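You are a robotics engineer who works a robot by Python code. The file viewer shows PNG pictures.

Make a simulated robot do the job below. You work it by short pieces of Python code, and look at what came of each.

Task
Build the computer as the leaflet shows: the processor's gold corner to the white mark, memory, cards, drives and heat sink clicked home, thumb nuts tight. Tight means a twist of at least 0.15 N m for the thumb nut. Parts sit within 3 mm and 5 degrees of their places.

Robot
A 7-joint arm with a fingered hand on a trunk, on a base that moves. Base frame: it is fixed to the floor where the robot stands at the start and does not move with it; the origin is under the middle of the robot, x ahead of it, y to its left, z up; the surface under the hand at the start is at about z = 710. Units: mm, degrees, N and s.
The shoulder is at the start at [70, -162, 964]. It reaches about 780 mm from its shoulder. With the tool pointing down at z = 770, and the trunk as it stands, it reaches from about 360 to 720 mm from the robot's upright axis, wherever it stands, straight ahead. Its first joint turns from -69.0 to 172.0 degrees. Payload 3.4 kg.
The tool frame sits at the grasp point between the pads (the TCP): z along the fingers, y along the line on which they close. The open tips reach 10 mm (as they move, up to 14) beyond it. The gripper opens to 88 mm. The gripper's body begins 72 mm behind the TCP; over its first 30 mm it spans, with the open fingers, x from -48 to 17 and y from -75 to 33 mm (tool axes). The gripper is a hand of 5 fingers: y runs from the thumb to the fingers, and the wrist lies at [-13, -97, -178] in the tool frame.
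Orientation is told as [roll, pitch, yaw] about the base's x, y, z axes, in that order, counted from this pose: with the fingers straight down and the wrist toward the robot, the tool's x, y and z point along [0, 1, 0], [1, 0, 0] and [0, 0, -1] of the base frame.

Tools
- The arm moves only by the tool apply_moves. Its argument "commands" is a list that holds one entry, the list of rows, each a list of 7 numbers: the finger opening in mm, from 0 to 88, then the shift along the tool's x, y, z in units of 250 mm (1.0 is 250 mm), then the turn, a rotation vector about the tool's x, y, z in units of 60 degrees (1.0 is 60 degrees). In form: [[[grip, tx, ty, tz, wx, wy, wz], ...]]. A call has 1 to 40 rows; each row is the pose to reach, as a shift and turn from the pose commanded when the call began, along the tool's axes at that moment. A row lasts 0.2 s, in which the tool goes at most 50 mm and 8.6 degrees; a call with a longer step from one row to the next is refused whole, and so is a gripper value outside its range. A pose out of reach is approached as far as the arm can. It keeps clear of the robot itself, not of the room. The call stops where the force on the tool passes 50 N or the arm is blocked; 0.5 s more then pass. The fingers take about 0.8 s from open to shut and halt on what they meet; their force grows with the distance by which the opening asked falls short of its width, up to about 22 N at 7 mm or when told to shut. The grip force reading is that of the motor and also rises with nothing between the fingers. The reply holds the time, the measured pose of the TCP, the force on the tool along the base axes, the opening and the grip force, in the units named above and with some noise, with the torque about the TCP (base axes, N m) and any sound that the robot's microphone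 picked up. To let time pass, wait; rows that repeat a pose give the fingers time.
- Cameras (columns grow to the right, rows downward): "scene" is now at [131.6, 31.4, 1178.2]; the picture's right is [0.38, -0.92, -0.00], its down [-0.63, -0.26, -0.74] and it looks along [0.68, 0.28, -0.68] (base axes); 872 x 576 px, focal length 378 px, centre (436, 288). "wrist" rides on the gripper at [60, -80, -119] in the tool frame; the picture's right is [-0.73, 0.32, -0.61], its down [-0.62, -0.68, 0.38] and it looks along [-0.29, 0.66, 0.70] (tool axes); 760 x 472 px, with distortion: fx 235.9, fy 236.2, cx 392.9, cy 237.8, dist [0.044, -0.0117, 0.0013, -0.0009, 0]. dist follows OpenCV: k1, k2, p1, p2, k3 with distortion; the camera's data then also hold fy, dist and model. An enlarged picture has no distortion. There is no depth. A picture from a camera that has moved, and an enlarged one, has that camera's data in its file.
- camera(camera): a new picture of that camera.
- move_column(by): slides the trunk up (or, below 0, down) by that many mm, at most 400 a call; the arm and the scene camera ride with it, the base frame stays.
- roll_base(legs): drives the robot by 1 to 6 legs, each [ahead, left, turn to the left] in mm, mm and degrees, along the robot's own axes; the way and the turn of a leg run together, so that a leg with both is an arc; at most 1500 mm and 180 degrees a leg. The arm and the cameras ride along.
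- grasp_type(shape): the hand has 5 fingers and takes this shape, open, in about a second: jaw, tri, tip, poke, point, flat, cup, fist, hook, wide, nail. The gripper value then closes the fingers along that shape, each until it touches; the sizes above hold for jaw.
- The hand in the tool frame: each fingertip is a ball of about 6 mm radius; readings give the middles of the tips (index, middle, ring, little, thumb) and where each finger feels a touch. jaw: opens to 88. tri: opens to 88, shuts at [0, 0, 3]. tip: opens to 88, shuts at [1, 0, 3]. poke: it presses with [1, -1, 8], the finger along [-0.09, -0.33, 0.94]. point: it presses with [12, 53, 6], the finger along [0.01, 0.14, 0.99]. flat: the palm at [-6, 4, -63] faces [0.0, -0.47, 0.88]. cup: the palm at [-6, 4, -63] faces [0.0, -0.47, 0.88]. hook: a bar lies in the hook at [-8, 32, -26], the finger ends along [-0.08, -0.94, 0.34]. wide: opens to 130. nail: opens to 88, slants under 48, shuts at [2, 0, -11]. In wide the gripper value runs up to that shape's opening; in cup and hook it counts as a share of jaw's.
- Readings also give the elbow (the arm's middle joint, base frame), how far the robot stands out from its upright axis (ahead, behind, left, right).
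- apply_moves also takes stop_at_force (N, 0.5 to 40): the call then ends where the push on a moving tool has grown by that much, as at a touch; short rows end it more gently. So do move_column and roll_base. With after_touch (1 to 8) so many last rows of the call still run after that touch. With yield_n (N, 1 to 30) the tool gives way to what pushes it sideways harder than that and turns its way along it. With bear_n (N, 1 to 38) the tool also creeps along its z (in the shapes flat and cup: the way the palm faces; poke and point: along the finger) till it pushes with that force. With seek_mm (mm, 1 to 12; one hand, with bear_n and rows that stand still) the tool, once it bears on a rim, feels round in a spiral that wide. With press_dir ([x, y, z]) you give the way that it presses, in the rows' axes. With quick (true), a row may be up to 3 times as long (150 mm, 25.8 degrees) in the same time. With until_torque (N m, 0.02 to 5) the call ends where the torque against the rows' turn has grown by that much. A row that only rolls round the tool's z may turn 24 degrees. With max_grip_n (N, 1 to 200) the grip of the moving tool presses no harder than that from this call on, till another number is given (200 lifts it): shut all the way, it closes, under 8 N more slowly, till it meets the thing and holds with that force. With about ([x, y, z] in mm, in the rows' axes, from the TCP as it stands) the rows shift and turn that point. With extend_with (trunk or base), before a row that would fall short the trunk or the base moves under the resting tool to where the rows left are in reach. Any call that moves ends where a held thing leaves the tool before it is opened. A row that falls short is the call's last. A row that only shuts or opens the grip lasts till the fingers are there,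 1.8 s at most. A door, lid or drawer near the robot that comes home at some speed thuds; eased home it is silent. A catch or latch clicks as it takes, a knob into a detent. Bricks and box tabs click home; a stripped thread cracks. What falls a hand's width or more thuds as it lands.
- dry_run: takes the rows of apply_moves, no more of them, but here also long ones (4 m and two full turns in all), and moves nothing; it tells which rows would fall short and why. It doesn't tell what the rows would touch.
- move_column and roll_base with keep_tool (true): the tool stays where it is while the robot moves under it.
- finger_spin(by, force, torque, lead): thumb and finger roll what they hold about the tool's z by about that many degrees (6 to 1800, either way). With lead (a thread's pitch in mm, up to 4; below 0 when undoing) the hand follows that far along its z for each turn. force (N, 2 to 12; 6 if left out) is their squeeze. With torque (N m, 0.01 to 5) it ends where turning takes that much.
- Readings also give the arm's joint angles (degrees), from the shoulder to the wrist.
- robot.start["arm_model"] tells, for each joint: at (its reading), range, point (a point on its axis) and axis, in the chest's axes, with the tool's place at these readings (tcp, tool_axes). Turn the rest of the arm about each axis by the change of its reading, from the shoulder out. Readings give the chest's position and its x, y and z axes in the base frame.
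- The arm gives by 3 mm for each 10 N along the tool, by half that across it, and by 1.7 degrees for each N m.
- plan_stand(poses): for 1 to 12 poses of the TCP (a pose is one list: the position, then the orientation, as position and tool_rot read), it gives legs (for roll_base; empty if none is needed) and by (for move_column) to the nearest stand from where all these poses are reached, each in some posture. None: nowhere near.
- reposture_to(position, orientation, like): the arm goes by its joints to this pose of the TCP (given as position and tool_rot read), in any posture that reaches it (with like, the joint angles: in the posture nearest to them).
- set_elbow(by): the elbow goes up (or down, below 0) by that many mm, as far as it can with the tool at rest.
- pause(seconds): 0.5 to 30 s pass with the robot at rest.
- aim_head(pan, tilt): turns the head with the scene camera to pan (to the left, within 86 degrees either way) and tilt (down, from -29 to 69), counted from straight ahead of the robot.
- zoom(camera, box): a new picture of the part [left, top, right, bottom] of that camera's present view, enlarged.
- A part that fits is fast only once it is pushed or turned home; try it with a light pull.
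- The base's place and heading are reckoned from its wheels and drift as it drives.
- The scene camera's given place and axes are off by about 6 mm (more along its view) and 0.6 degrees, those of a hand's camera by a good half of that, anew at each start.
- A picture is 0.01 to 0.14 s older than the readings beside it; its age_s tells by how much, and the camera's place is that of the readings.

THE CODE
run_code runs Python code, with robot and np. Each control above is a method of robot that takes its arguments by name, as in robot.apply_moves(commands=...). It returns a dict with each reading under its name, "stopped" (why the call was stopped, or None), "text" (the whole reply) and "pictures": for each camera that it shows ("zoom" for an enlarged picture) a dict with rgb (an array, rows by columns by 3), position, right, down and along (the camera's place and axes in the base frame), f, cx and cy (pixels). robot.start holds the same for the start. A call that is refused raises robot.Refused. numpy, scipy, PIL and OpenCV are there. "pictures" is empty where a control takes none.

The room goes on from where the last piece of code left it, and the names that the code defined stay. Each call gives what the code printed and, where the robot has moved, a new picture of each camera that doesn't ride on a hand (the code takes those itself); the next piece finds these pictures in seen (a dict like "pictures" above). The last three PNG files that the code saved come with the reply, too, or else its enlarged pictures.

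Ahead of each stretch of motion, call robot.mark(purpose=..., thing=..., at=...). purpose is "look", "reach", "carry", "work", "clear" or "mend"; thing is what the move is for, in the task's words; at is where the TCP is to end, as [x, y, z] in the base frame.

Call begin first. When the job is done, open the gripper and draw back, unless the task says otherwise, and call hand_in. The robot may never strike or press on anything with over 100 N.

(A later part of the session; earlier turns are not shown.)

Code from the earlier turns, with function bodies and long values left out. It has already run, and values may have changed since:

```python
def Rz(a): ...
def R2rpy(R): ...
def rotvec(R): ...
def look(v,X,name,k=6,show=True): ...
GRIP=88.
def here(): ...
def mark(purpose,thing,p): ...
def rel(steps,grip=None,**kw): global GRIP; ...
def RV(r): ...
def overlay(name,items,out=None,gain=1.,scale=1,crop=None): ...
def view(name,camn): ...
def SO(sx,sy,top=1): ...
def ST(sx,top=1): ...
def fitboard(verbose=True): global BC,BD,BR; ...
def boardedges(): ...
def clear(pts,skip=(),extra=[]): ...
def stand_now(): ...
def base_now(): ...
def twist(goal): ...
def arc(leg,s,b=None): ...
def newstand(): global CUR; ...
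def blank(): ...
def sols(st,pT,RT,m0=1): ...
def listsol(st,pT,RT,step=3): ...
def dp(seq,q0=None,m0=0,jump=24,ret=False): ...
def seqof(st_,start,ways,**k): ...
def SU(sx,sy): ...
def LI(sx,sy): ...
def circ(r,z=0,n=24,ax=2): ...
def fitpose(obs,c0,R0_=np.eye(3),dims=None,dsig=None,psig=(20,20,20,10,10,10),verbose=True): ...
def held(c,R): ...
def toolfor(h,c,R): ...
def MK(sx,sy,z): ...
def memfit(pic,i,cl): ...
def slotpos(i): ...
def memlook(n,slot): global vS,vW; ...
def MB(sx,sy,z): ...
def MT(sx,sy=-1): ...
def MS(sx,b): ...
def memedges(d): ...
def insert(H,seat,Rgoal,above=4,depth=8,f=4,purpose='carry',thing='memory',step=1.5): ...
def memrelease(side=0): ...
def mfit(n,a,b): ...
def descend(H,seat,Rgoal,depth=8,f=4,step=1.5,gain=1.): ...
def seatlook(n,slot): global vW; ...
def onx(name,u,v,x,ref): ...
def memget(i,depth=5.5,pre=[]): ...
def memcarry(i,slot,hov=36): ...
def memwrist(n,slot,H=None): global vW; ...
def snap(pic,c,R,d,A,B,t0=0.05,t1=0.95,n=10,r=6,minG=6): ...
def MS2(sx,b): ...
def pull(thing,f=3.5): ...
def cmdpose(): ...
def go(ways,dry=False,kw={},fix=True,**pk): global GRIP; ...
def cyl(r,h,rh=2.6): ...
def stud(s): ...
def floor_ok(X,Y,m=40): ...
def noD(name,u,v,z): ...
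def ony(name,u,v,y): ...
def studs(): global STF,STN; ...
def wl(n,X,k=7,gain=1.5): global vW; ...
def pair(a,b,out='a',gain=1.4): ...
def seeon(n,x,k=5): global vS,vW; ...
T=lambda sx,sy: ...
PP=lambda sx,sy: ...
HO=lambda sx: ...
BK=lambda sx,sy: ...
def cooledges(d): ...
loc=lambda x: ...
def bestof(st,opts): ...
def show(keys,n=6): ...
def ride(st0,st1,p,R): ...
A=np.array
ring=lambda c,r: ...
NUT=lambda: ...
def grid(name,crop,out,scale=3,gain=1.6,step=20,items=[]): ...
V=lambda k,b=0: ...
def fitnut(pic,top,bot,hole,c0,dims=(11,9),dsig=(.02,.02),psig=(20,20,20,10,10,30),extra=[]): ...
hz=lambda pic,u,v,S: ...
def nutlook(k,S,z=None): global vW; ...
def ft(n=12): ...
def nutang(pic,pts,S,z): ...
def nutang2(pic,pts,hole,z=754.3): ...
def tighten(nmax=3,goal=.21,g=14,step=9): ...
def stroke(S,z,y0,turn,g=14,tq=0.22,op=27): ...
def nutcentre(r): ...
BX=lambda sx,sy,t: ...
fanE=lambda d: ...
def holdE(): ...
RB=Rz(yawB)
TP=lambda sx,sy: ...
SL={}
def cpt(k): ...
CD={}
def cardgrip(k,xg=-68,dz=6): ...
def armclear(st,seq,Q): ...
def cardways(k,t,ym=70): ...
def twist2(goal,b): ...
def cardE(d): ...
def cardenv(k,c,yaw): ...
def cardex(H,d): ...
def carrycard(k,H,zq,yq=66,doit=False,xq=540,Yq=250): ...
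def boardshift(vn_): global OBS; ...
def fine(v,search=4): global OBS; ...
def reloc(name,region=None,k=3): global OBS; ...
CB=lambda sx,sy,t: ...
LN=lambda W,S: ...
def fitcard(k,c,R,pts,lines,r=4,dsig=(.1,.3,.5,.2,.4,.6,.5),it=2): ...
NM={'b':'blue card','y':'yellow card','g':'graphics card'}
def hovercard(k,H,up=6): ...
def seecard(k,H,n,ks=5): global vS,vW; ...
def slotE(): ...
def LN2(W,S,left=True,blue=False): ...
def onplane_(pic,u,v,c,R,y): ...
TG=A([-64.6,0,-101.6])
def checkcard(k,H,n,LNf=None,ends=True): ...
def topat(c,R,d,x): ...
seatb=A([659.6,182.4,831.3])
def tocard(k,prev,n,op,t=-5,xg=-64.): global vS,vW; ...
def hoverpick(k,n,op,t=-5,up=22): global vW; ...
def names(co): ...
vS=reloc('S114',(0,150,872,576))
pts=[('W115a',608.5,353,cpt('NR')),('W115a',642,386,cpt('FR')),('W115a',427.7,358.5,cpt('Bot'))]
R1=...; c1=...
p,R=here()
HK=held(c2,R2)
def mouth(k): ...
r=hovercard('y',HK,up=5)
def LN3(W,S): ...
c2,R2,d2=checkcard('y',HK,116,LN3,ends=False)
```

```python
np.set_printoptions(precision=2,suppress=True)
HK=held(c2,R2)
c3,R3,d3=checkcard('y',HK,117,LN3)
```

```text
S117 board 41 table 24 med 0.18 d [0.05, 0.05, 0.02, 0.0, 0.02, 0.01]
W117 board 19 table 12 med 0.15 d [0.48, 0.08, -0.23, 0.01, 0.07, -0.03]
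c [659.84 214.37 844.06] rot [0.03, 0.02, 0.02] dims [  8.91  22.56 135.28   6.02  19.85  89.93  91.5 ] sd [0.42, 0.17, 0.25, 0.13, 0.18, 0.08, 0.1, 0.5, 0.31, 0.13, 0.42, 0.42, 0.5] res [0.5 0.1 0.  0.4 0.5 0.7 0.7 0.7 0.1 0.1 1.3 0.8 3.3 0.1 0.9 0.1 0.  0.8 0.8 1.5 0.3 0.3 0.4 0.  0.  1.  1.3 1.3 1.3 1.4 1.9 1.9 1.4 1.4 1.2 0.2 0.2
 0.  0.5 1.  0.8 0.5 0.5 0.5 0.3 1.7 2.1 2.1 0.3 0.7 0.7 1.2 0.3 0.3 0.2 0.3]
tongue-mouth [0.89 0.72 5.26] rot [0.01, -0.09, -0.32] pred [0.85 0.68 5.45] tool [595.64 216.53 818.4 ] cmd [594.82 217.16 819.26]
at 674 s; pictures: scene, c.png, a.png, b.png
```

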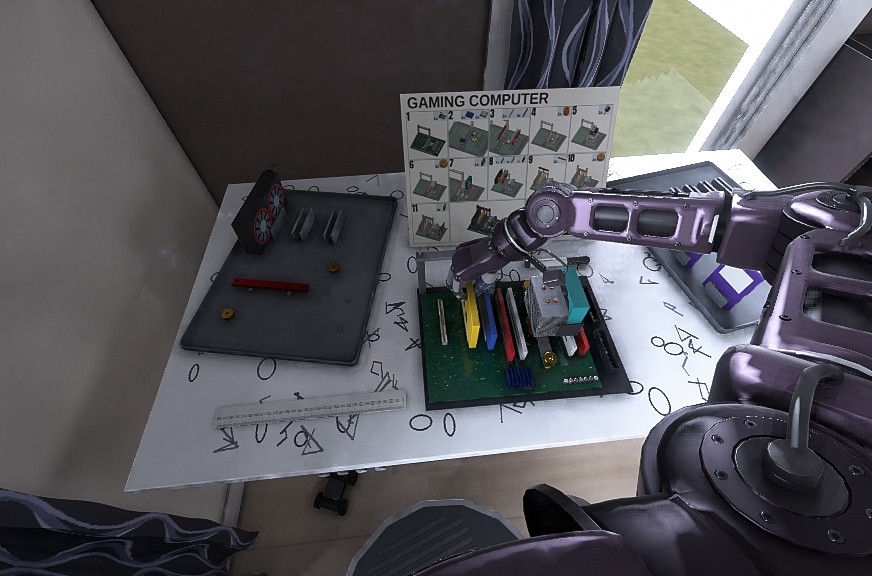

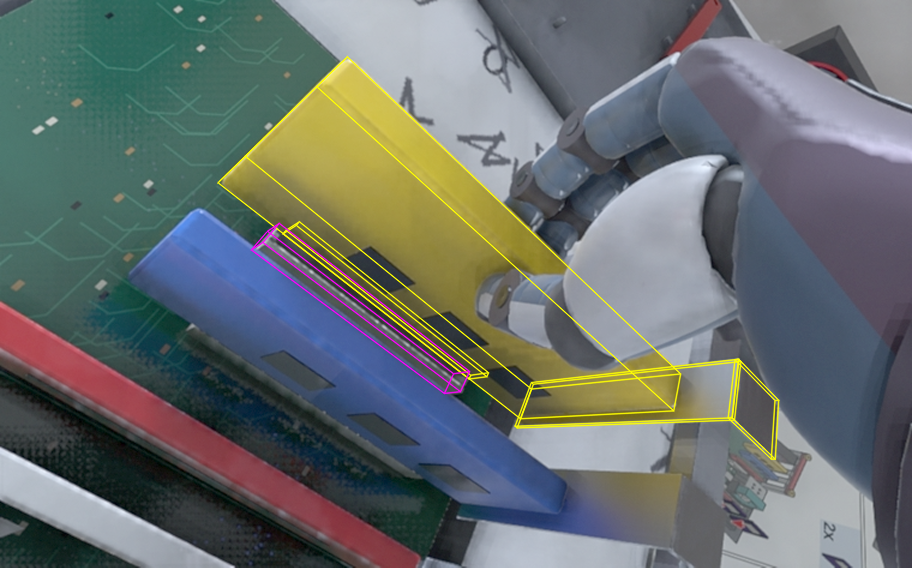

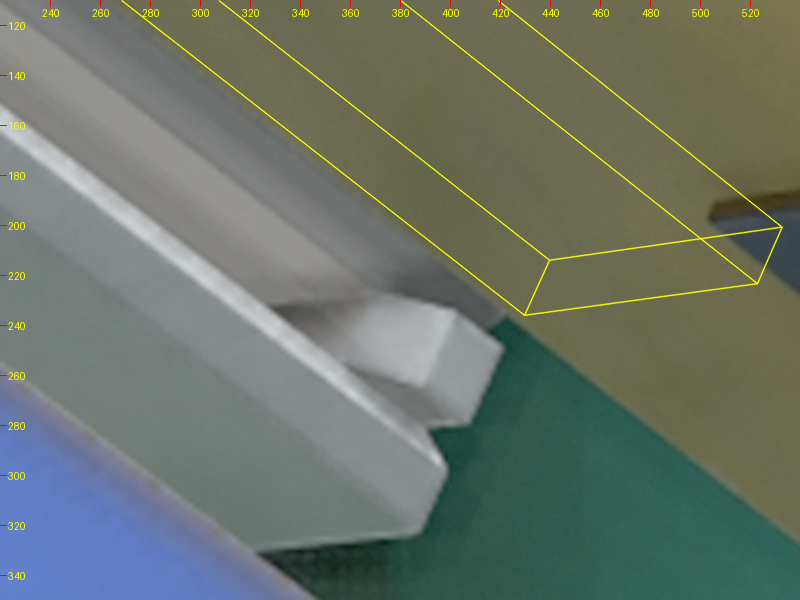

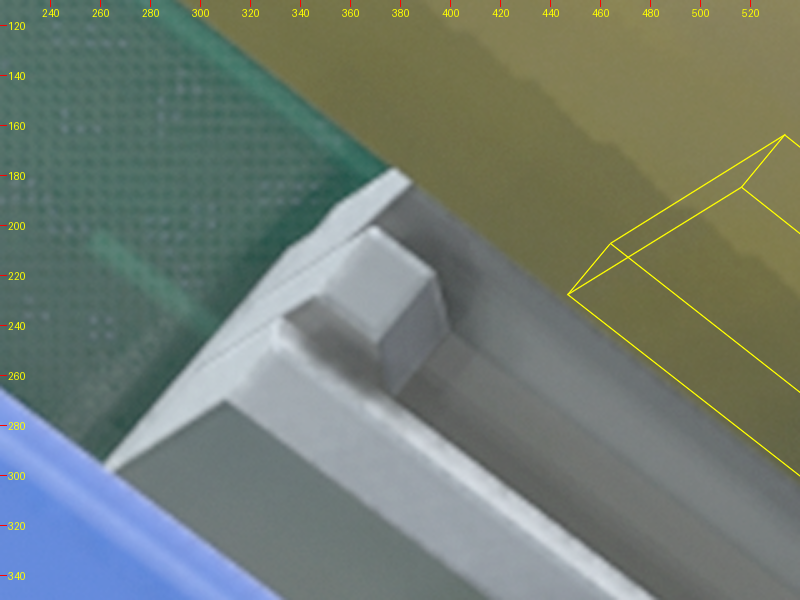

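```python
HK=held(c3,R3);Ht=(HK[0]+HK[1]@TG,HK[1])
H=Ht;seat=mouth('y')+[0.15,0,0]
p,R=here();pt,Rt=toolfor(H,seat,RB);e=pt-p;w=np.degrees(rotvec(Rt@R.T));print(e,w)
mark('work',NM['y'],pt-[0,0,8])
n=int(np.ceil((-e[2]+13)/1.4))
r=rel([[e[0],e[1],-1.4*i,*w] for i in range(0,n+1)],stop_at_force=13,max_grip_n=18)
print(r['text'])
p,R=here();print(p+R@H[0]-seat)
```

```text
[-0.64 -0.7  -5.27] [-0.01  0.09  0.32]
t677.5 p [594.47 214.72 808.6 ] rpy [-5.3  -0.9  91.53] F [-0.32  0.01  2.6 ] M [-0.01, 0.03, -0.02] w 6.8 gf 18.2 q [62, 72, -86, 105, 104, -40, -56] | touch: [[7.7, 5.1, 3.0], [-6.9, 4.9, 2.3], -, -, [0.3, -6.8, 2.1]] ; joints allow a turn about the tool's z of: [20.0, -160.0] ; stopped in row 15: the force on the tool changed by as much as was asked; the commanded pose now lies on the row's line, as far along as the tool got
time_s: 677.5
position: [476.5, 404.5, 808.6]
tool_rot: [-5.3, -0.9, 111.0]
wrist_force: [-0.3, -0.1, 2.6]
wrist_torque: [-0.02, 0.03, -0.02]
width: 6.8
finger_force: 18.2
shape: tri
fingertips: [[6.4, 9.1, 3.3], [-7.2, 8.0, 2.6], [-21.5, -4.3, -55.1], [-31.3, -4.3, -59.1], [-0.6, -11.4, 2.1]]
touch: [[7.7, 5.1, 3.0], [-6.9, 4.9, 2.3], -, -, [0.3, -6.8, 2.1]]
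joint angles: [62.3, 71.8, -86.1, 104.6, 104.0, -40.0, -55.5]
elbow: [415.0, 85.1, 1080.2]
joints allow a turn about the tool's z of: [20.0, -160.0]
trunk travel left (down, up): [-621.0, 319.0]
robot x, y, heading: [-4.3, 317.5, 39.4]
stands out: [479.0, 261.0, 261.0, 512.0]
chest position: [-5.9, 314.6, 1134.6]
chest axes: [[0.7733, 0.634, 0.0004], [-0.634, 0.7733, 0.0018], [0.0009, -0.0017, 1.0]]
head pan, tilt: [-25.1, 54.1]
stopped in row 15: the force on the tool changed by as much as was asked; the commanded pose now lies on the row's line, as far along as the tool got
[-0.42 -0.96 -4.54]
at 678 s; pictures: scene
```

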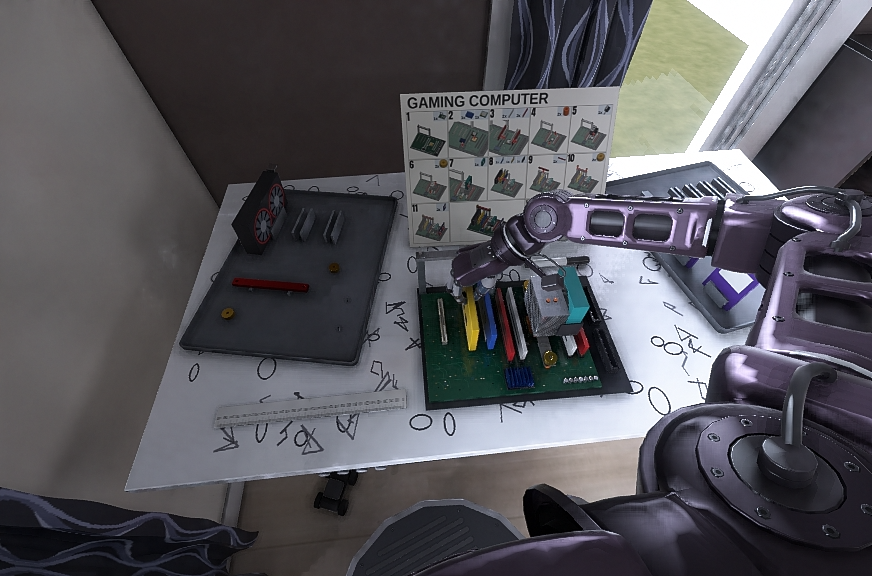

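```python
c4,R4,dd4=checkcard('y',HK,118,LN3,ends=False)
```

```text
S118 board 38 table 24 med 0.22 d [0.04, 0.04, -0.0, -0.01, 0.02, 0.02]
W118 board 19 table 12 med 0.35 d [-0.12, 0.46, -0.65, -0.04, -0.05, -0.01]
c [655.26 213.82 834.91] rot [-0.01, 0.01, 0.01] dims [  8.89  24.1  132.51   7.02  19.17  89.98  91.5 ] sd [0.6, 0.26, 0.39, 0.17, 0.22, 0.11, 0.12, 0.46, 0.45, 0.13, 0.32, 0.45, 0.5] res [0.  0.  0.  0.  0.  0.  0.  0.6 0.6 0.6 0.5 0.5 0.  0.4 0.4 2.4 0.1 0.3 1.1 1.4 3.5 0.4 0.4 0.4 0.1 0.5 0.4 0.1 0.2 0.2 0.3 0.8 0.5 0.3 0.8 0.8 0.5
 0.  1.5 0.3 0.3 1.4 0.3 0.2 0.7 4.2]
tongue-mouth [-1.4  -1.25 -5.29] rot [-0.94, -1.37, -0.59] pred [-0.32 -1.34 -4.54] tool [594.42 214.34 808.6 ] cmd [594.57 216.2  807.26]
at 678 s; pictures: scene, c.png, b.png
```

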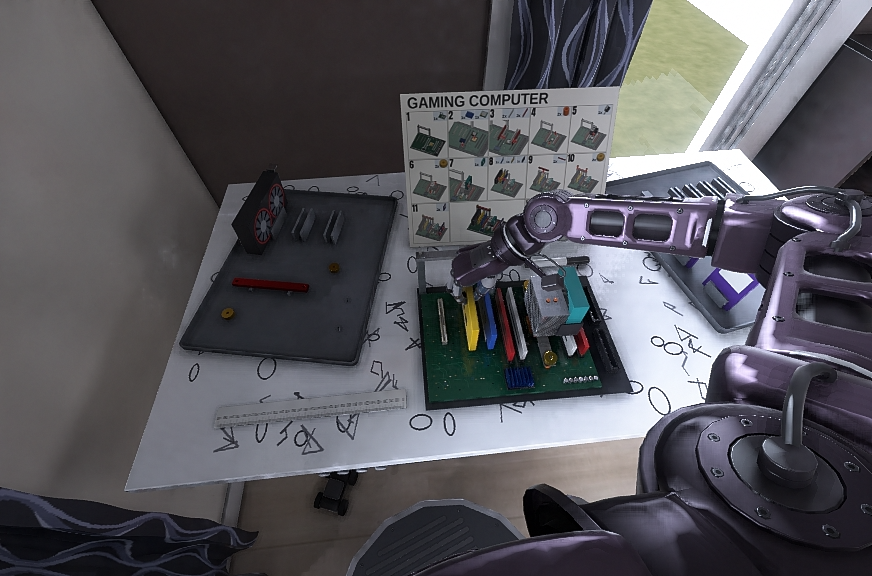

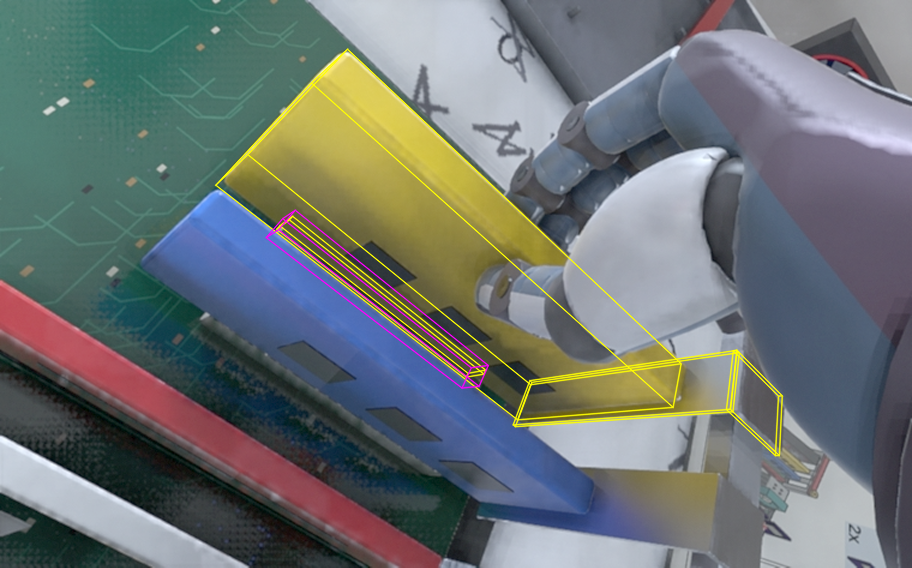

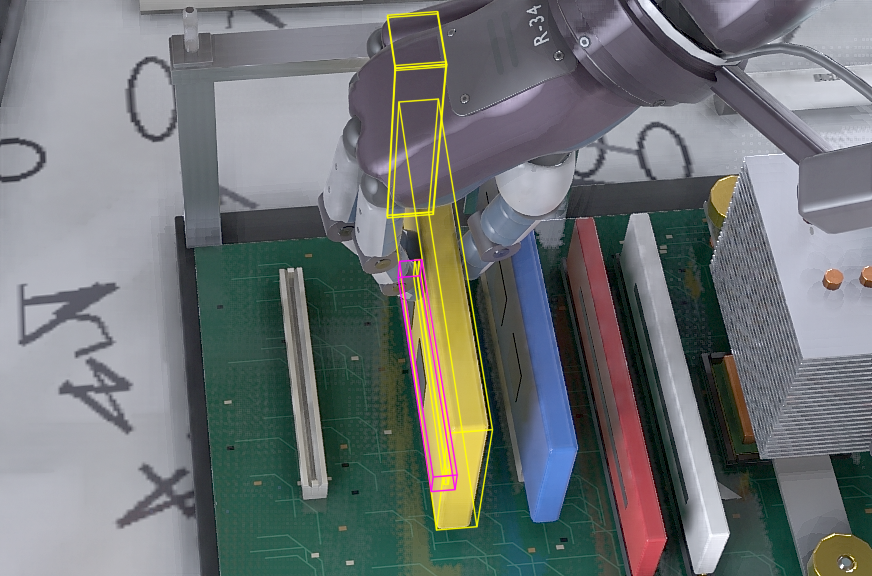

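```python
p,R=here();c1,R1=p+R@HK[0],R@HK[1]
overlay('W118a',[(c1,R1,cardE(d3))],'a',1.9,1.2)
overlay('W117a',[(c3,R3,cardE(d3))],'b',1.9,1.2)
overlay('S118a',[(c1,R1,cardE(d3))],'c',1.5,1.2)
```

```text
at 678 s; pictures: a.png, b.png, c.png
```

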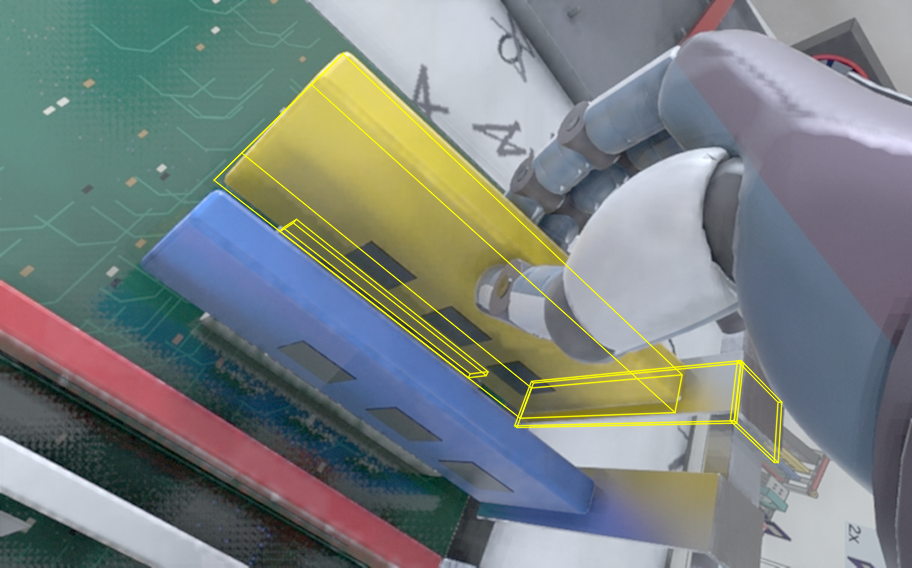

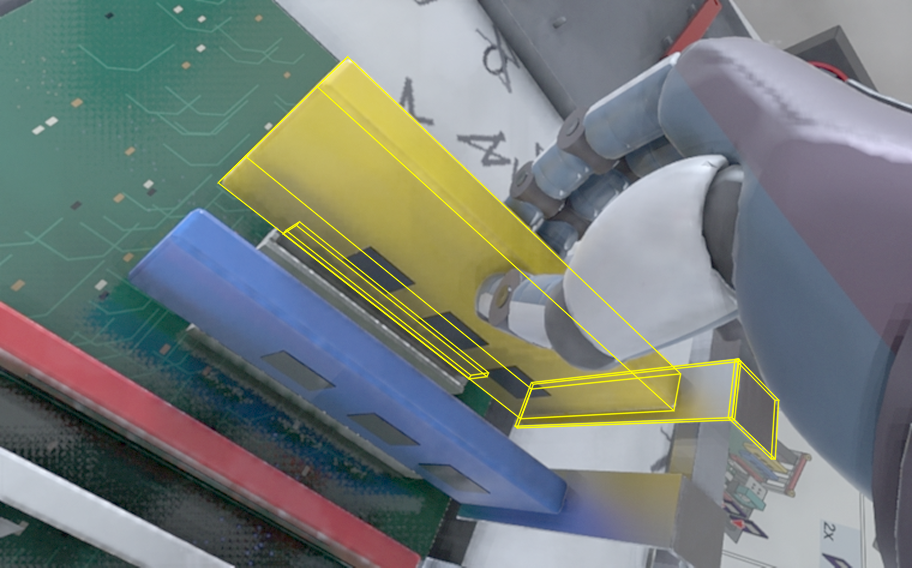

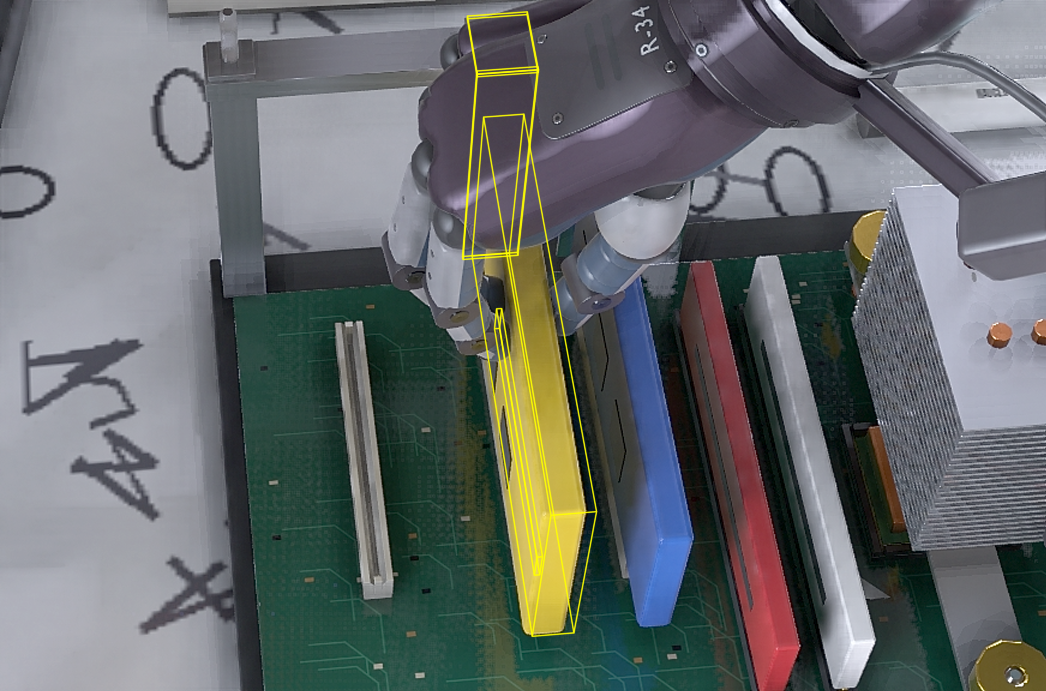

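```python
CD['y']=(CD['y'][0],CD['y'][1],d3.copy())
W,S='W118a','S118a'
L=[(W,CB(-1,-1,0),CB(1,-1,0),.03,.12),(W,CB(-1,1,1),CB(1,1,1),.03,.25),(W,CB(-1,-1,0),CB(-1,-1,1),.1,.9),(W,cpt('Bot'),cpt('NR'),.05,.7),(W,cpt('NR'),cpt('FR'),.15,.85),(W,cpt('FL'),cpt('FR'),.2,.8),
(S,CB(-1,-1,1),CB(1,-1,1),.03,.33),(S,CB(-1,-1,0),CB(-1,-1,1),.1,.9),(S,CB(-1,1,0),CB(1,1,0),.02,.13),(S,CB(-1,1,0),CB(-1,-1,0),.3,.7)]
c4,R4,dd4=fitcard('y',c1+[0,2.0,0],R1,[],L,r=5,it=4,dsig=(.05,)*7)
print('tongue-mouth',c4+R4@TG-mouth('y'),np.degrees(rotvec(R4@RB.T)))
overlay(W,[(c4,R4,cardE(dd4))],'a',1.9,1.2);overlay(S,[(c4,R4,cardE(dd4))],'c',1.5,1.2)
```

```text
c [658.11 215.19 835.29] rot [0.02, -0.02, -0.02] dims [  8.9   22.55 135.27   6.14  19.84  89.94  91.5 ] sd [0.18, 0.15, 0.16, 0.12, 0.11, 0.09, 0.05, 0.05, 0.05, 0.07, 0.05, 0.05, 0.05] res [0.1 0.1 0.6 0.6 0.1 0.1 0.1 0.4 0.4 0.9 1.5 0.6 0.2 0.9 1.9 0.7 0.3 0.7 0.2 0.1 0.4 0.6 0.4 1.1 0.1 1.4 1.3 0.8 0.3 1.2 0.8 1.  1.3 1.5 1.5 1.9 1.6
 1.2 0.5 0.  0.5 0.  0.3 0.3 0.4 0.4 0.2 0.  0.5]
tongue-mouth [ 0.93  0.18 -4.6 ] [-0.64 -1.08 -0.14]
at 678 s; pictures: a.png, c.png
```

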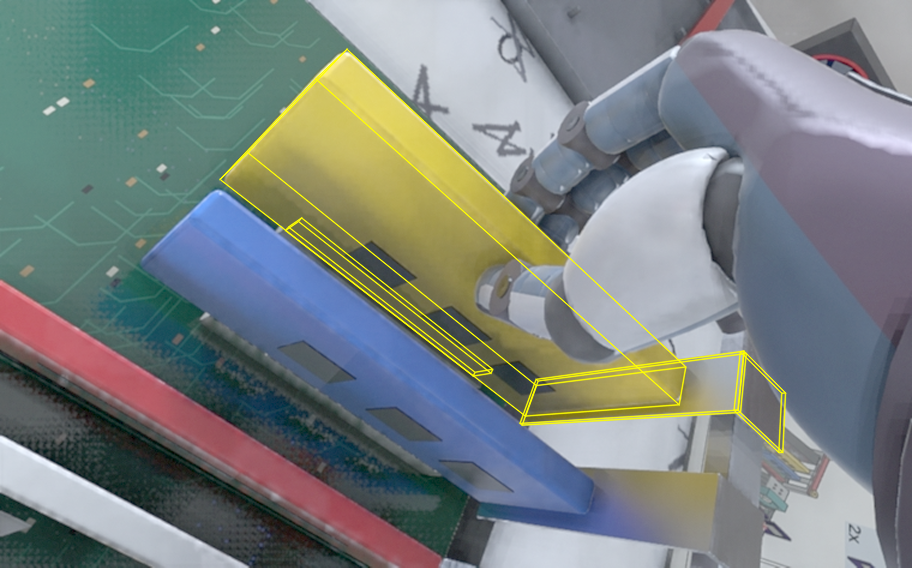

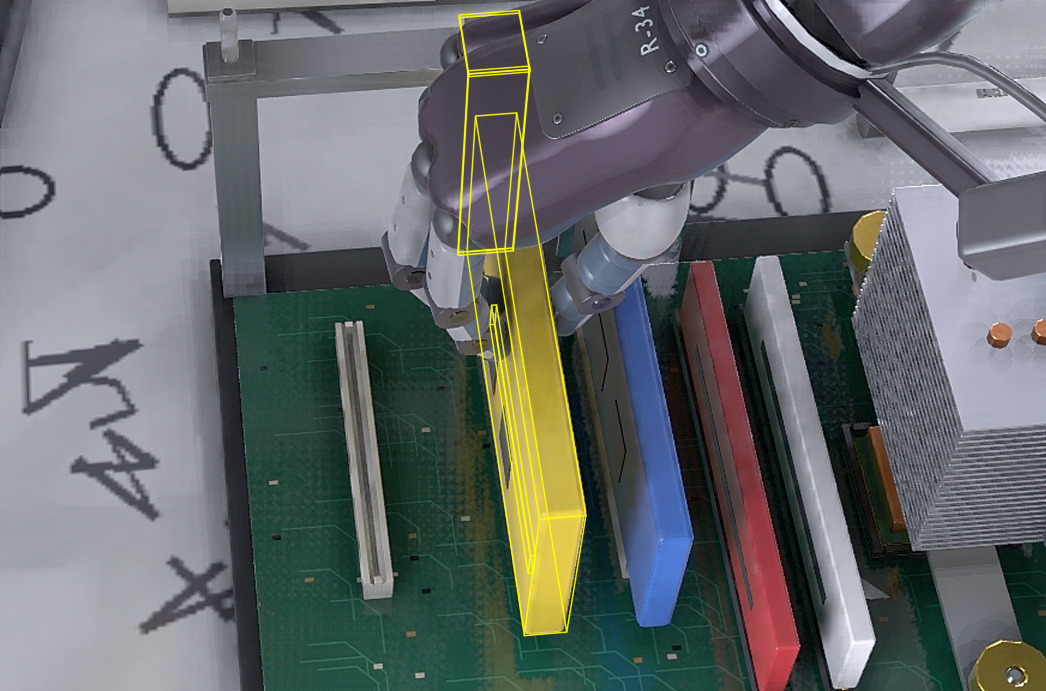

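```python
HK=held(c4,R4);Ht=(HK[0]+HK[1]@TG,HK[1])
r=rel([[0.1,0,-1.2*i,0.3,1.1,0.1] for i in range(0,10)],stop_at_force=18,max_grip_n=21)
print(r['text'].split('head pan')[1])
p,R=here();print(p+R@Ht[0]-mouth('y'))
```

```text
t680.0 p [594.04 217.76 805.5 ] rpy [-4.5  -1.4  91.82] F [-5.03 -0.13 17.4 ] M [-0.04, -0.04, 0.08] w 7.1 gf 21.1 q [62, 71, -86, 103, 106, -40, -57] | touch: [[6.0, 5.4, 3.4], [-8.8, 4.3, 2.6], -, -, [-0.7, -6.7, 1.8]] ; joints allow a turn about the tool's z of: [20.0, -160.0]
, tilt: [-25.1, 54.1]
[-0.53  4.23 -7.7 ]
at 680 s; pictures: scene
```

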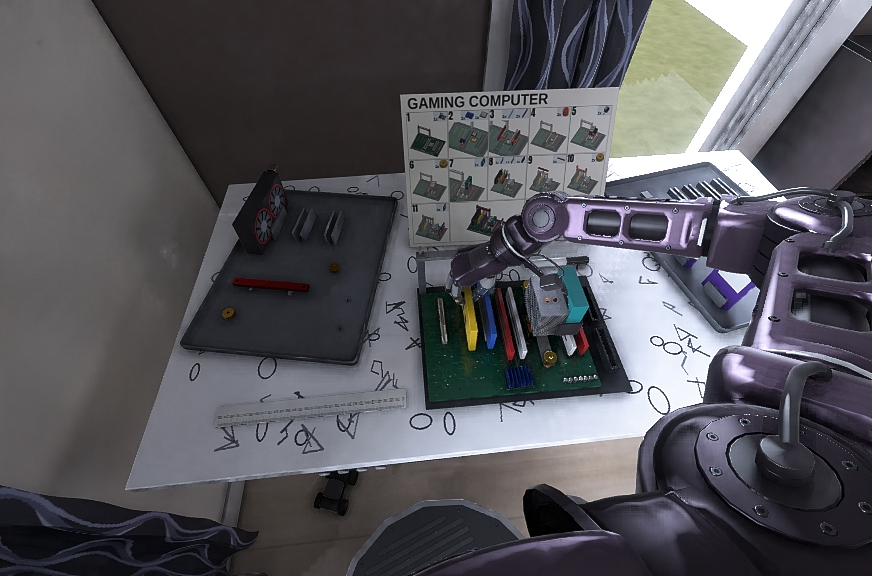

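```python
def Ly(W,S): return [(W,CB(-1,-1,0),CB(1,-1,0),.03,.12),(W,CB(-1,1,1),CB(1,1,1),.03,.25),(W,CB(-1,-1,0),CB(-1,-1,1),.1,.9),(W,cpt('Bot'),cpt('NR'),.05,.7),(W,cpt('NR'),cpt('FR'),.15,.85),(W,cpt('FL'),cpt('FR'),.2,.8),
(S,CB(-1,-1,1),CB(1,-1,1),.03,.33),(S,CB(-1,-1,0),CB(-1,-1,1),.1,.9),(S,CB(-1,1,0),CB(1,1,0),.02,.13),(S,CB(-1,1,0),CB(-1,-1,0),.3,.7)]
def recheck(k,H,n,c0,R_0,Lf,r=6):
    seecard(k,H,n);W,S='W%da'%n,'S%da'%n
    c,R,d=fitcard(k,c0,R_0,[],Lf(W,S),r=r,it=4,dsig=(.05,)*7)
    print('tongue-mouth',c+R@TG-mouth(k),np.degrees(rotvec(R@RB.T)),'tool',here()[0])
    overlay(W,[(c,R,cardE(d))],'a',1.9,1.2);overlay(S,[(c,R,cardE(d))],'c',1.5,1.2);return c,R
c5,R5=recheck('y',HK,119,c4-[-.3,0,1.5],R4,Ly)
```

```text
S119 board 38 table 24 med 0.21 d [0.0, 0.02, 0.04, -0.01, -0.0, 0.01]
W119 board 18 table 12 med 0.17 d [0.2, 0.31, -0.02, -0.04, 0.03, -0.03]
c [656.24 211.98 834.97] rot [0.0, -0.02, -0.01] dims [  8.9   22.56 135.28   6.09  19.85  89.93  91.5 ] sd [0.26, 0.18, 0.17, 0.25, 0.23, 0.18, 0.05, 0.05, 0.05, 0.1, 0.05, 0.05, 0.05] res [0.5 0.  0.4 0.9 1.4 0.9 2.1 1.2 0.  1.5 0.9 4.  0.  0.5 0.4 0.  0.7 0.6 0.2 2.3 2.3 0.7 1.  0.8 0.5 0.5 0.9 0.9 0.7 1.1 0.9]
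tongue-mouth [ 2.39  1.34 -6.83] [ 2.29 -2.93  0.67] tool [594.14 217.71 805.5 ]
at 680 s; pictures: a.png, c.png
```

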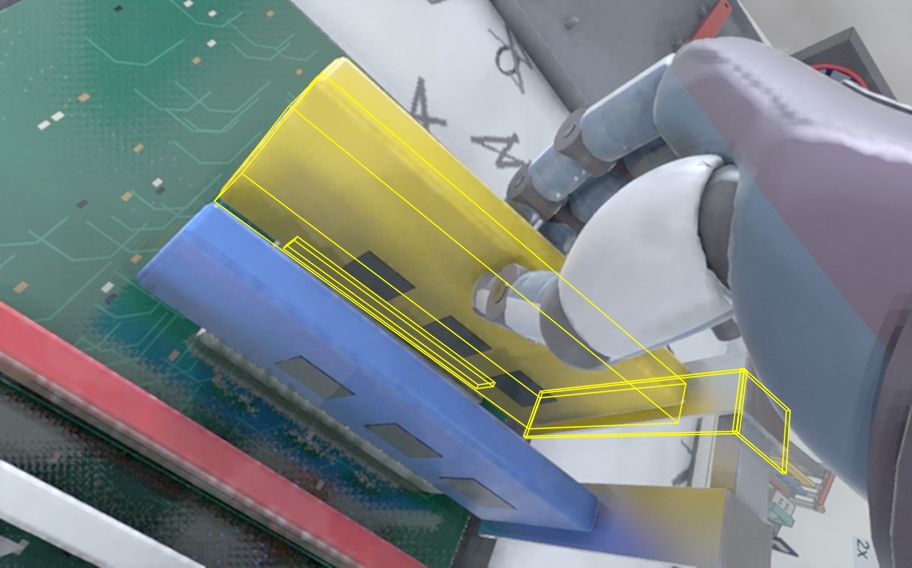

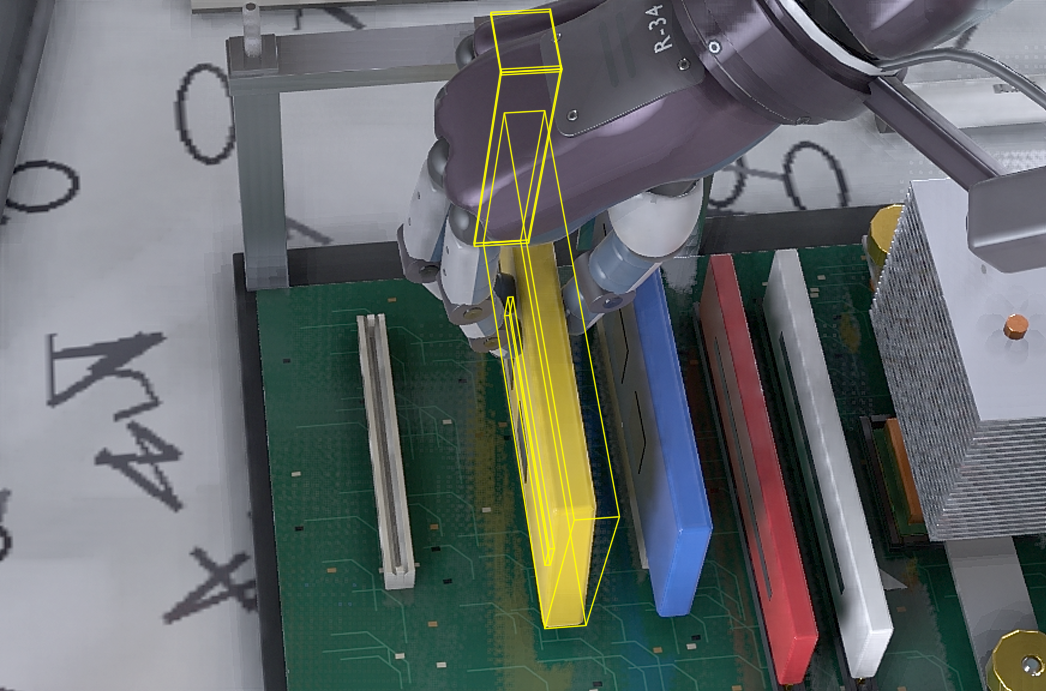

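```python
W,S='W119a','S119a'
for roll,pit,dz in [(-2.5,-1.5,-1),(-2,-2.5,-1),(-3,-1,-2)]:
    Rr=RV([roll,pit,0])@RB;t=mouth('y')+[0.5,0.2,-4.6+dz];c0=t-Rr@TG
    c,R,d=fitcard('y',c0,Rr,[],Ly(W,S),r=5,it=4,dsig=(.05,)*7);print('tongue-mouth',c+R@TG-mouth('y'),np.degrees(rotvec(R@RB.T)))
overlay(W,[(c,R,cardE(d))],'a',1.9,1.2);overlay(S,[(c,R,cardE(d))],'c',1.5,1.2)
```

```text
c [656.97 218.59 834.94] rot [0.01, 0.02, -0.0] dims [  8.9   22.55 135.27   6.11  19.84  89.94  91.5 ] sd [0.19, 0.16, 0.17, 0.12, 0.11, 0.08, 0.05, 0.05, 0.05, 0.07, 0.05, 0.05, 0.05] res [0.9 0.4 0.4 0.4 0.  0.5 0.5 0.  1.1 0.6 0.3 1.1 2.1 0.2 0.1 0.4 0.1 0.1 0.  0.  0.5 0.5 0.5 0.8 0.8 0.4 1.  1.3 1.3 1.6 1.6 2.  1.5 1.2 0.8 0.5 0.1
 0.3 0.1 0.1 0.1 0.7 0.5 0.3 0.7 0.5]
tongue-mouth [ 1.05  0.08 -5.62] [-2.56 -1.78 -0.09]
c [656.95 218.97 834.49] rot [-0.01, -0.01, -0.02] dims [  8.9   22.57 135.27   6.76  19.84  89.94  91.5 ] sd [0.2, 0.16, 0.17, 0.13, 0.12, 0.11, 0.05, 0.05, 0.05, 0.08, 0.05, 0.05, 0.05] res [0.4 0.4 0.9 0.9 0.9 0.4 0.4 0.4 0.9 0.1 2.1 0.3 0.5 1.2 1.9 2.5 1.4 0.9 0.  0.5 0.5 0.5 0.5 0.  0.5 0.4 0.9 0.9 0.7 0.5 0.5 0.  0.  0.2 0.2 0.2 0.
 0.2 1.3 0.8 0.8 1.  0.8]
tongue-mouth [ 1.23 -0.64 -6.14] [-3.11 -1.89  0.  ]
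c [656.93 218.57 834.97] rot [-0.01, -0.01, -0.0] dims [  8.9   22.55 135.27   6.13  19.84  89.94  91.5 ] sd [0.19, 0.15, 0.16, 0.12, 0.11, 0.09, 0.05, 0.05, 0.05, 0.07, 0.06, 0.05, 0.05] res [1.4 0.5 0.  0.5 0.  0.2 0.2 0.2 0.7 0.2 1.3 0.4 0.4 1.1 1.8 0.1 0.1 0.1 0.4 0.  0.  0.  0.5 0.5 0.5 0.5 0.9 0.5 1.  1.2 1.2 1.5 1.5 2.1 1.6 1.3 1.1
 0.8 0.1 0.3 0.1 0.1 0.1 0.7 0.7 0.5 0.7 0.5]
tongue-mouth [ 1.07  0.05 -5.63] [-2.56 -1.81 -0.1 ]
at 680 s; pictures: a.png, c.png
```

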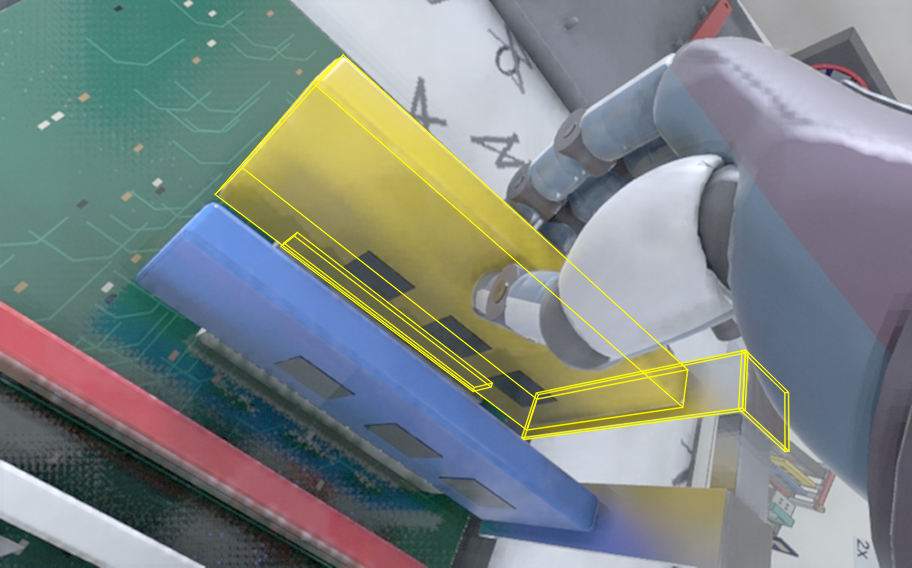

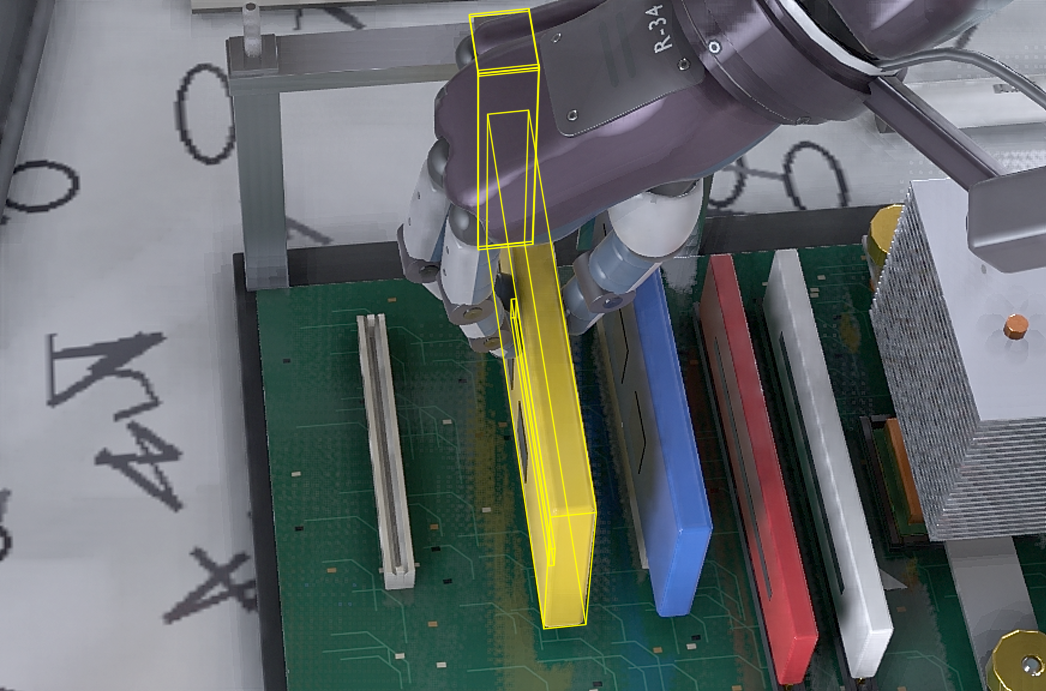

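```python
HK=held(c,R);Ht=(HK[0]+HK[1]@TG,HK[1])
r=rel([[0,-1,0,0.3,0.2,0],[0.2,-2,0,0.6,.4,0],[0.6,-3,0,0.8,.8,0],[1.2,-3.2,-.4,0.8,1.2,0],[1.8,-3.2,-.8,0.8,1.6,0],[2.4,-3.2,-1.2,0.8,2,0]],stop_at_force=7)
print(r['text'].split('head pan')[1])
p,R=here();print(p+R@Ht[0]-mouth('y'))
```

```text
t681.4 p [596.01 214.61 803.1 ] rpy [-2.4  -2.4  91.91] F [-3.78  0.7  15.9 ] M [0.0, 0.01, 0.04] w 7.0 gf 20.4 q [60, 70, -84, 100, 111, -42, -61] | touch: [[6.3, 6.2, 2.9], [-7.8, 5.4, 3.5], -, -, [0.3, -6.4, 1.9]] ; joints allow a turn about the tool's z of: [20.0, -150.0] ; heard: snap
, tilt: [-25.1, 54.1]
heard: snap
[ 0.2  -1.85 -8.08]
at 681 s; pictures: scene
```

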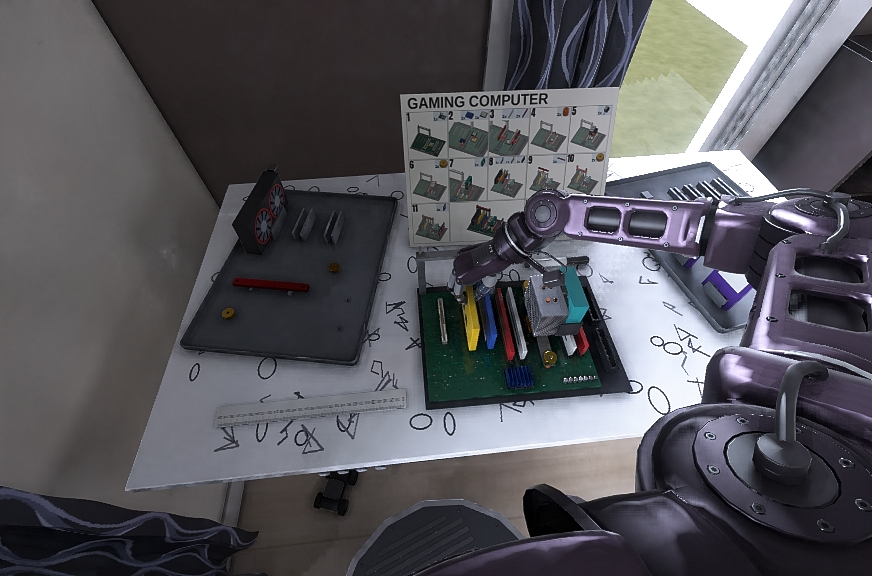

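```python
mark('work',NM['y'],here()[0])
r=rel([[-.5,0,2.2],[-1,0,4.4]]);print(r['wrist_force'])
ok=pull(NM['y'])
t=mouth('y')+[0,0,-7.5];c6,R6=recheck('y',HK,120,t-RB@TG,RB,Ly,r=5)
```

```text
t682.0 p [595.92 213.15 803.  ] rpy [-2.2  -2.2  91.91] F [-1.06  0.59  6.5 ] M [0.02, -0.02, 0.06] w 7.1 gf 21.0 q [61, 71, -84, 101, 110, -43, -61] | touch: [[5.6, 6.5, 3.3], [-7.7, 4.8, 3.4], -, -, [-0.3, -6.3, 2.0]] ; joints allow a turn about the tool's z of: [20.0, -150.0]
[-1.2, 0.2, 6.5]
t683.2 p [594.99 213.8  803.8 ] rpy [-2.1  -2.2  92.01] F [-2.82  1.63 -1.1 ] M [0.03, -0.0, 0.03] w 6.6 gf 20.5 q [61, 71, -84, 101, 110, -43, -60] | touch: [[6.1, 6.9, 3.6], [-7.9, 5.4, 3.2], -, -, [0.3, -5.8, 2.4]] ; joints allow a turn about the tool's z of: [20.0, -150.0]
pull dz 0.8 holds False
S120 board 39 table 24 med 0.23 d [-0.02, 0.03, -0.02, -0.01, -0.01, 0.01]
W120 board 18 table 12 med 0.24 d [-0.09, 0.01, -0.61, -0.01, -0.07, 0.03]
c [661.57 212.55 829.22] rot [0.06, 0.15, -0.1] dims [  8.9   22.56 135.27   6.    19.85  89.93  91.5 ] sd [0.2, 0.17, 0.17, 0.11, 0.12, 0.1, 0.05, 0.05, 0.05, 0.05, 0.05, 0.05, 0.05] res [0.2 0.2 0.1 0.1 0.5 0.7 0.1 0.  0.7 1.3 2.6 1.4 0.3 1.5 2.7 0.5 0.6 1.7 3.1 6.2 1.3 0.8 0.7 0.7 0.5 0.3 0.1 0.  0.  0.4 0.4 0.6 0.9 0.9 0.7 0.9 0.7
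 0.8 0.8 0.8 1.  0.5 0.  0.2 0.3 0.  0. ]
tongue-mouth [ 0.66  0.79 -8.28] [ 1.14  1.03 -0.23] tool [594.9  213.68 803.8 ]
at 683 s; pictures: scene, a.png, c.png
```

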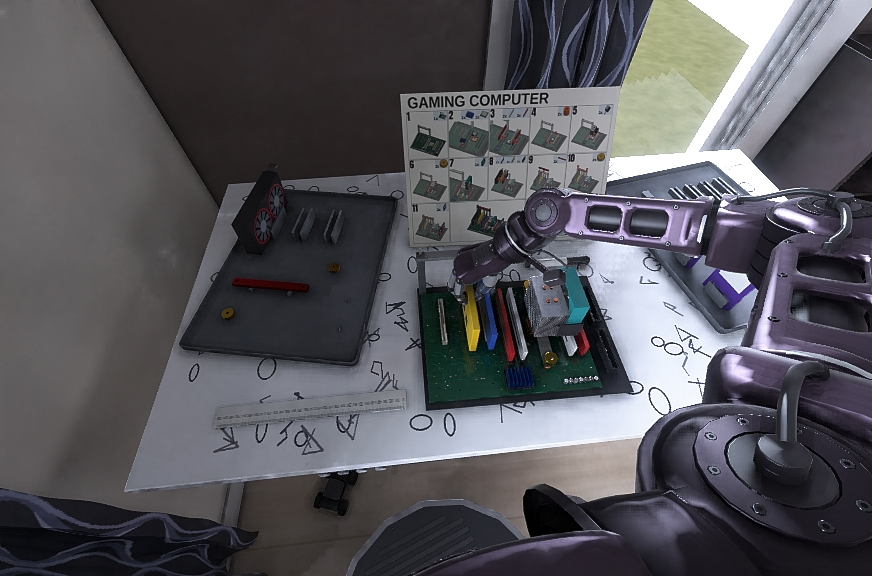

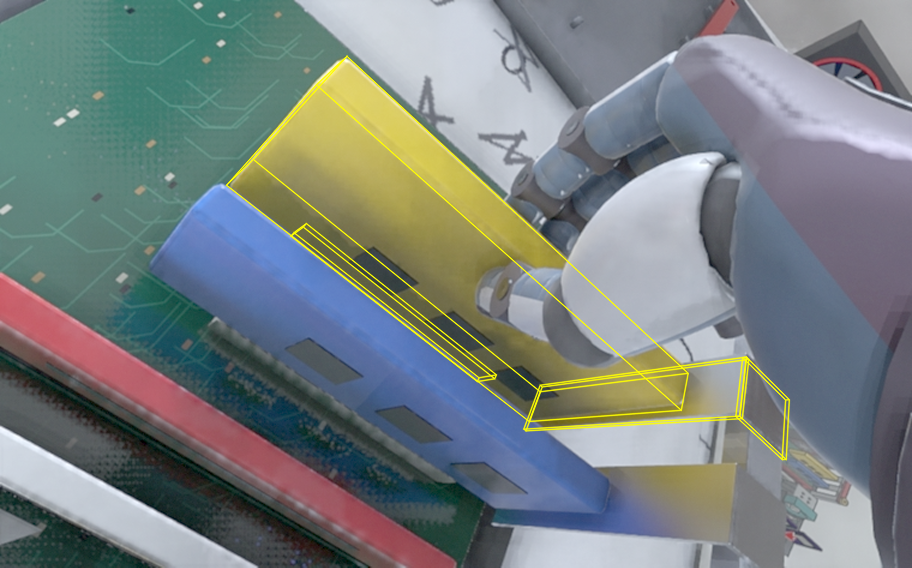

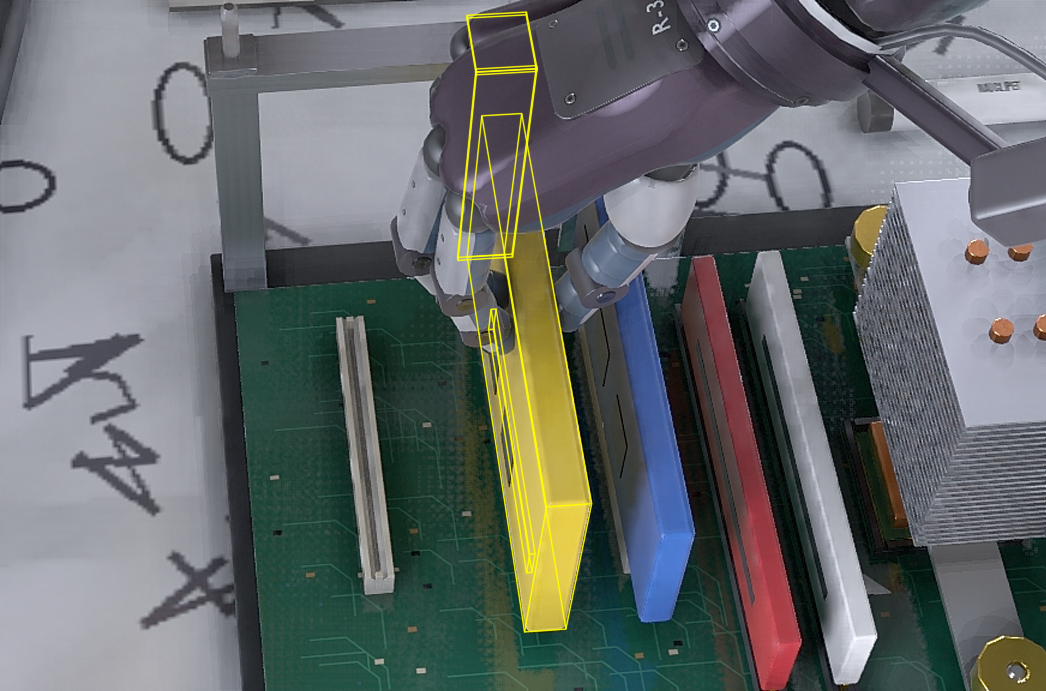

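```python
z0=here()[0][2]
r=rel([[-.5,.3,1.2],[-1,.6,2.4],[-1,.6,3.6],[-1,.6,4.6]],stop_at_force=3);print(r['wrist_force'],here()[0][2]-z0,r['stopped'])
t=mouth('y')+[0,0,-7.8];c6,R6=recheck('y',HK,121,t-RB@TG,RB,Ly,r=6)
```

```text
t684.3 p [594.68 213.65 804.  ] rpy [-2.1  -2.2  91.91] F [-0.71  0.68 -2.5 ] M [0.08, -0.03, 0.05] w 6.5 gf 21.4 q [61, 71, -84, 101, 110, -43, -60] | touch: [[6.8, 6.0, 2.7], [-7.9, 4.8, 3.0], -, -, [-0.4, -6.3, 1.9]] ; joints allow a turn about the tool's z of: [20.0, -150.0] ; stopped in row 3: the force on the tool changed by as much as was asked; the commanded pose now lies on the row's line, as far along as the tool got
[-0.9, 0.4, -2.5] 0.20000000000004547 stopped in row 3: the force on the tool changed by as much as was asked; the commanded pose now lies on the row's line, as far along as the tool got
S121 board 38 table 24 med 0.25 d [-0.02, 0.04, -0.03, -0.01, -0.02, 0.01]
W121 board 18 table 12 med 0.2 d [-0.02, -0.04, -0.57, 0.01, -0.07, 0.02]
c [661.54 212.52 829.19] rot [0.0, 0.1, 0.04] dims [  8.9   22.56 135.27   6.    19.85  89.93  91.5 ] sd [0.2, 0.16, 0.17, 0.11, 0.12, 0.09, 0.05, 0.05, 0.05, 0.05, 0.05, 0.05, 0.05] res [0.4 0.4 0.1 0.1 0.5 0.9 0.4 0.6 0.6 1.1 3.1 1.5 0.  1.3 2.5 0.4 0.6 1.1 3.2 0.9 0.4 0.4 0.4 2.6 0.5 0.9 0.1 0.1 0.2 0.2 0.5 0.5 1.  1.  1.  0.9 0.9
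 0.9 0.7 0.9 0.9 0.7 0.1 0.1 0.1 0.1 0.4]
tongue-mouth [ 0.56  0.82 -8.26] [ 1.19  1.07 -0.21] tool [594.62 213.57 804.  ]
at 684 s; pictures: scene, a.png, c.png
```

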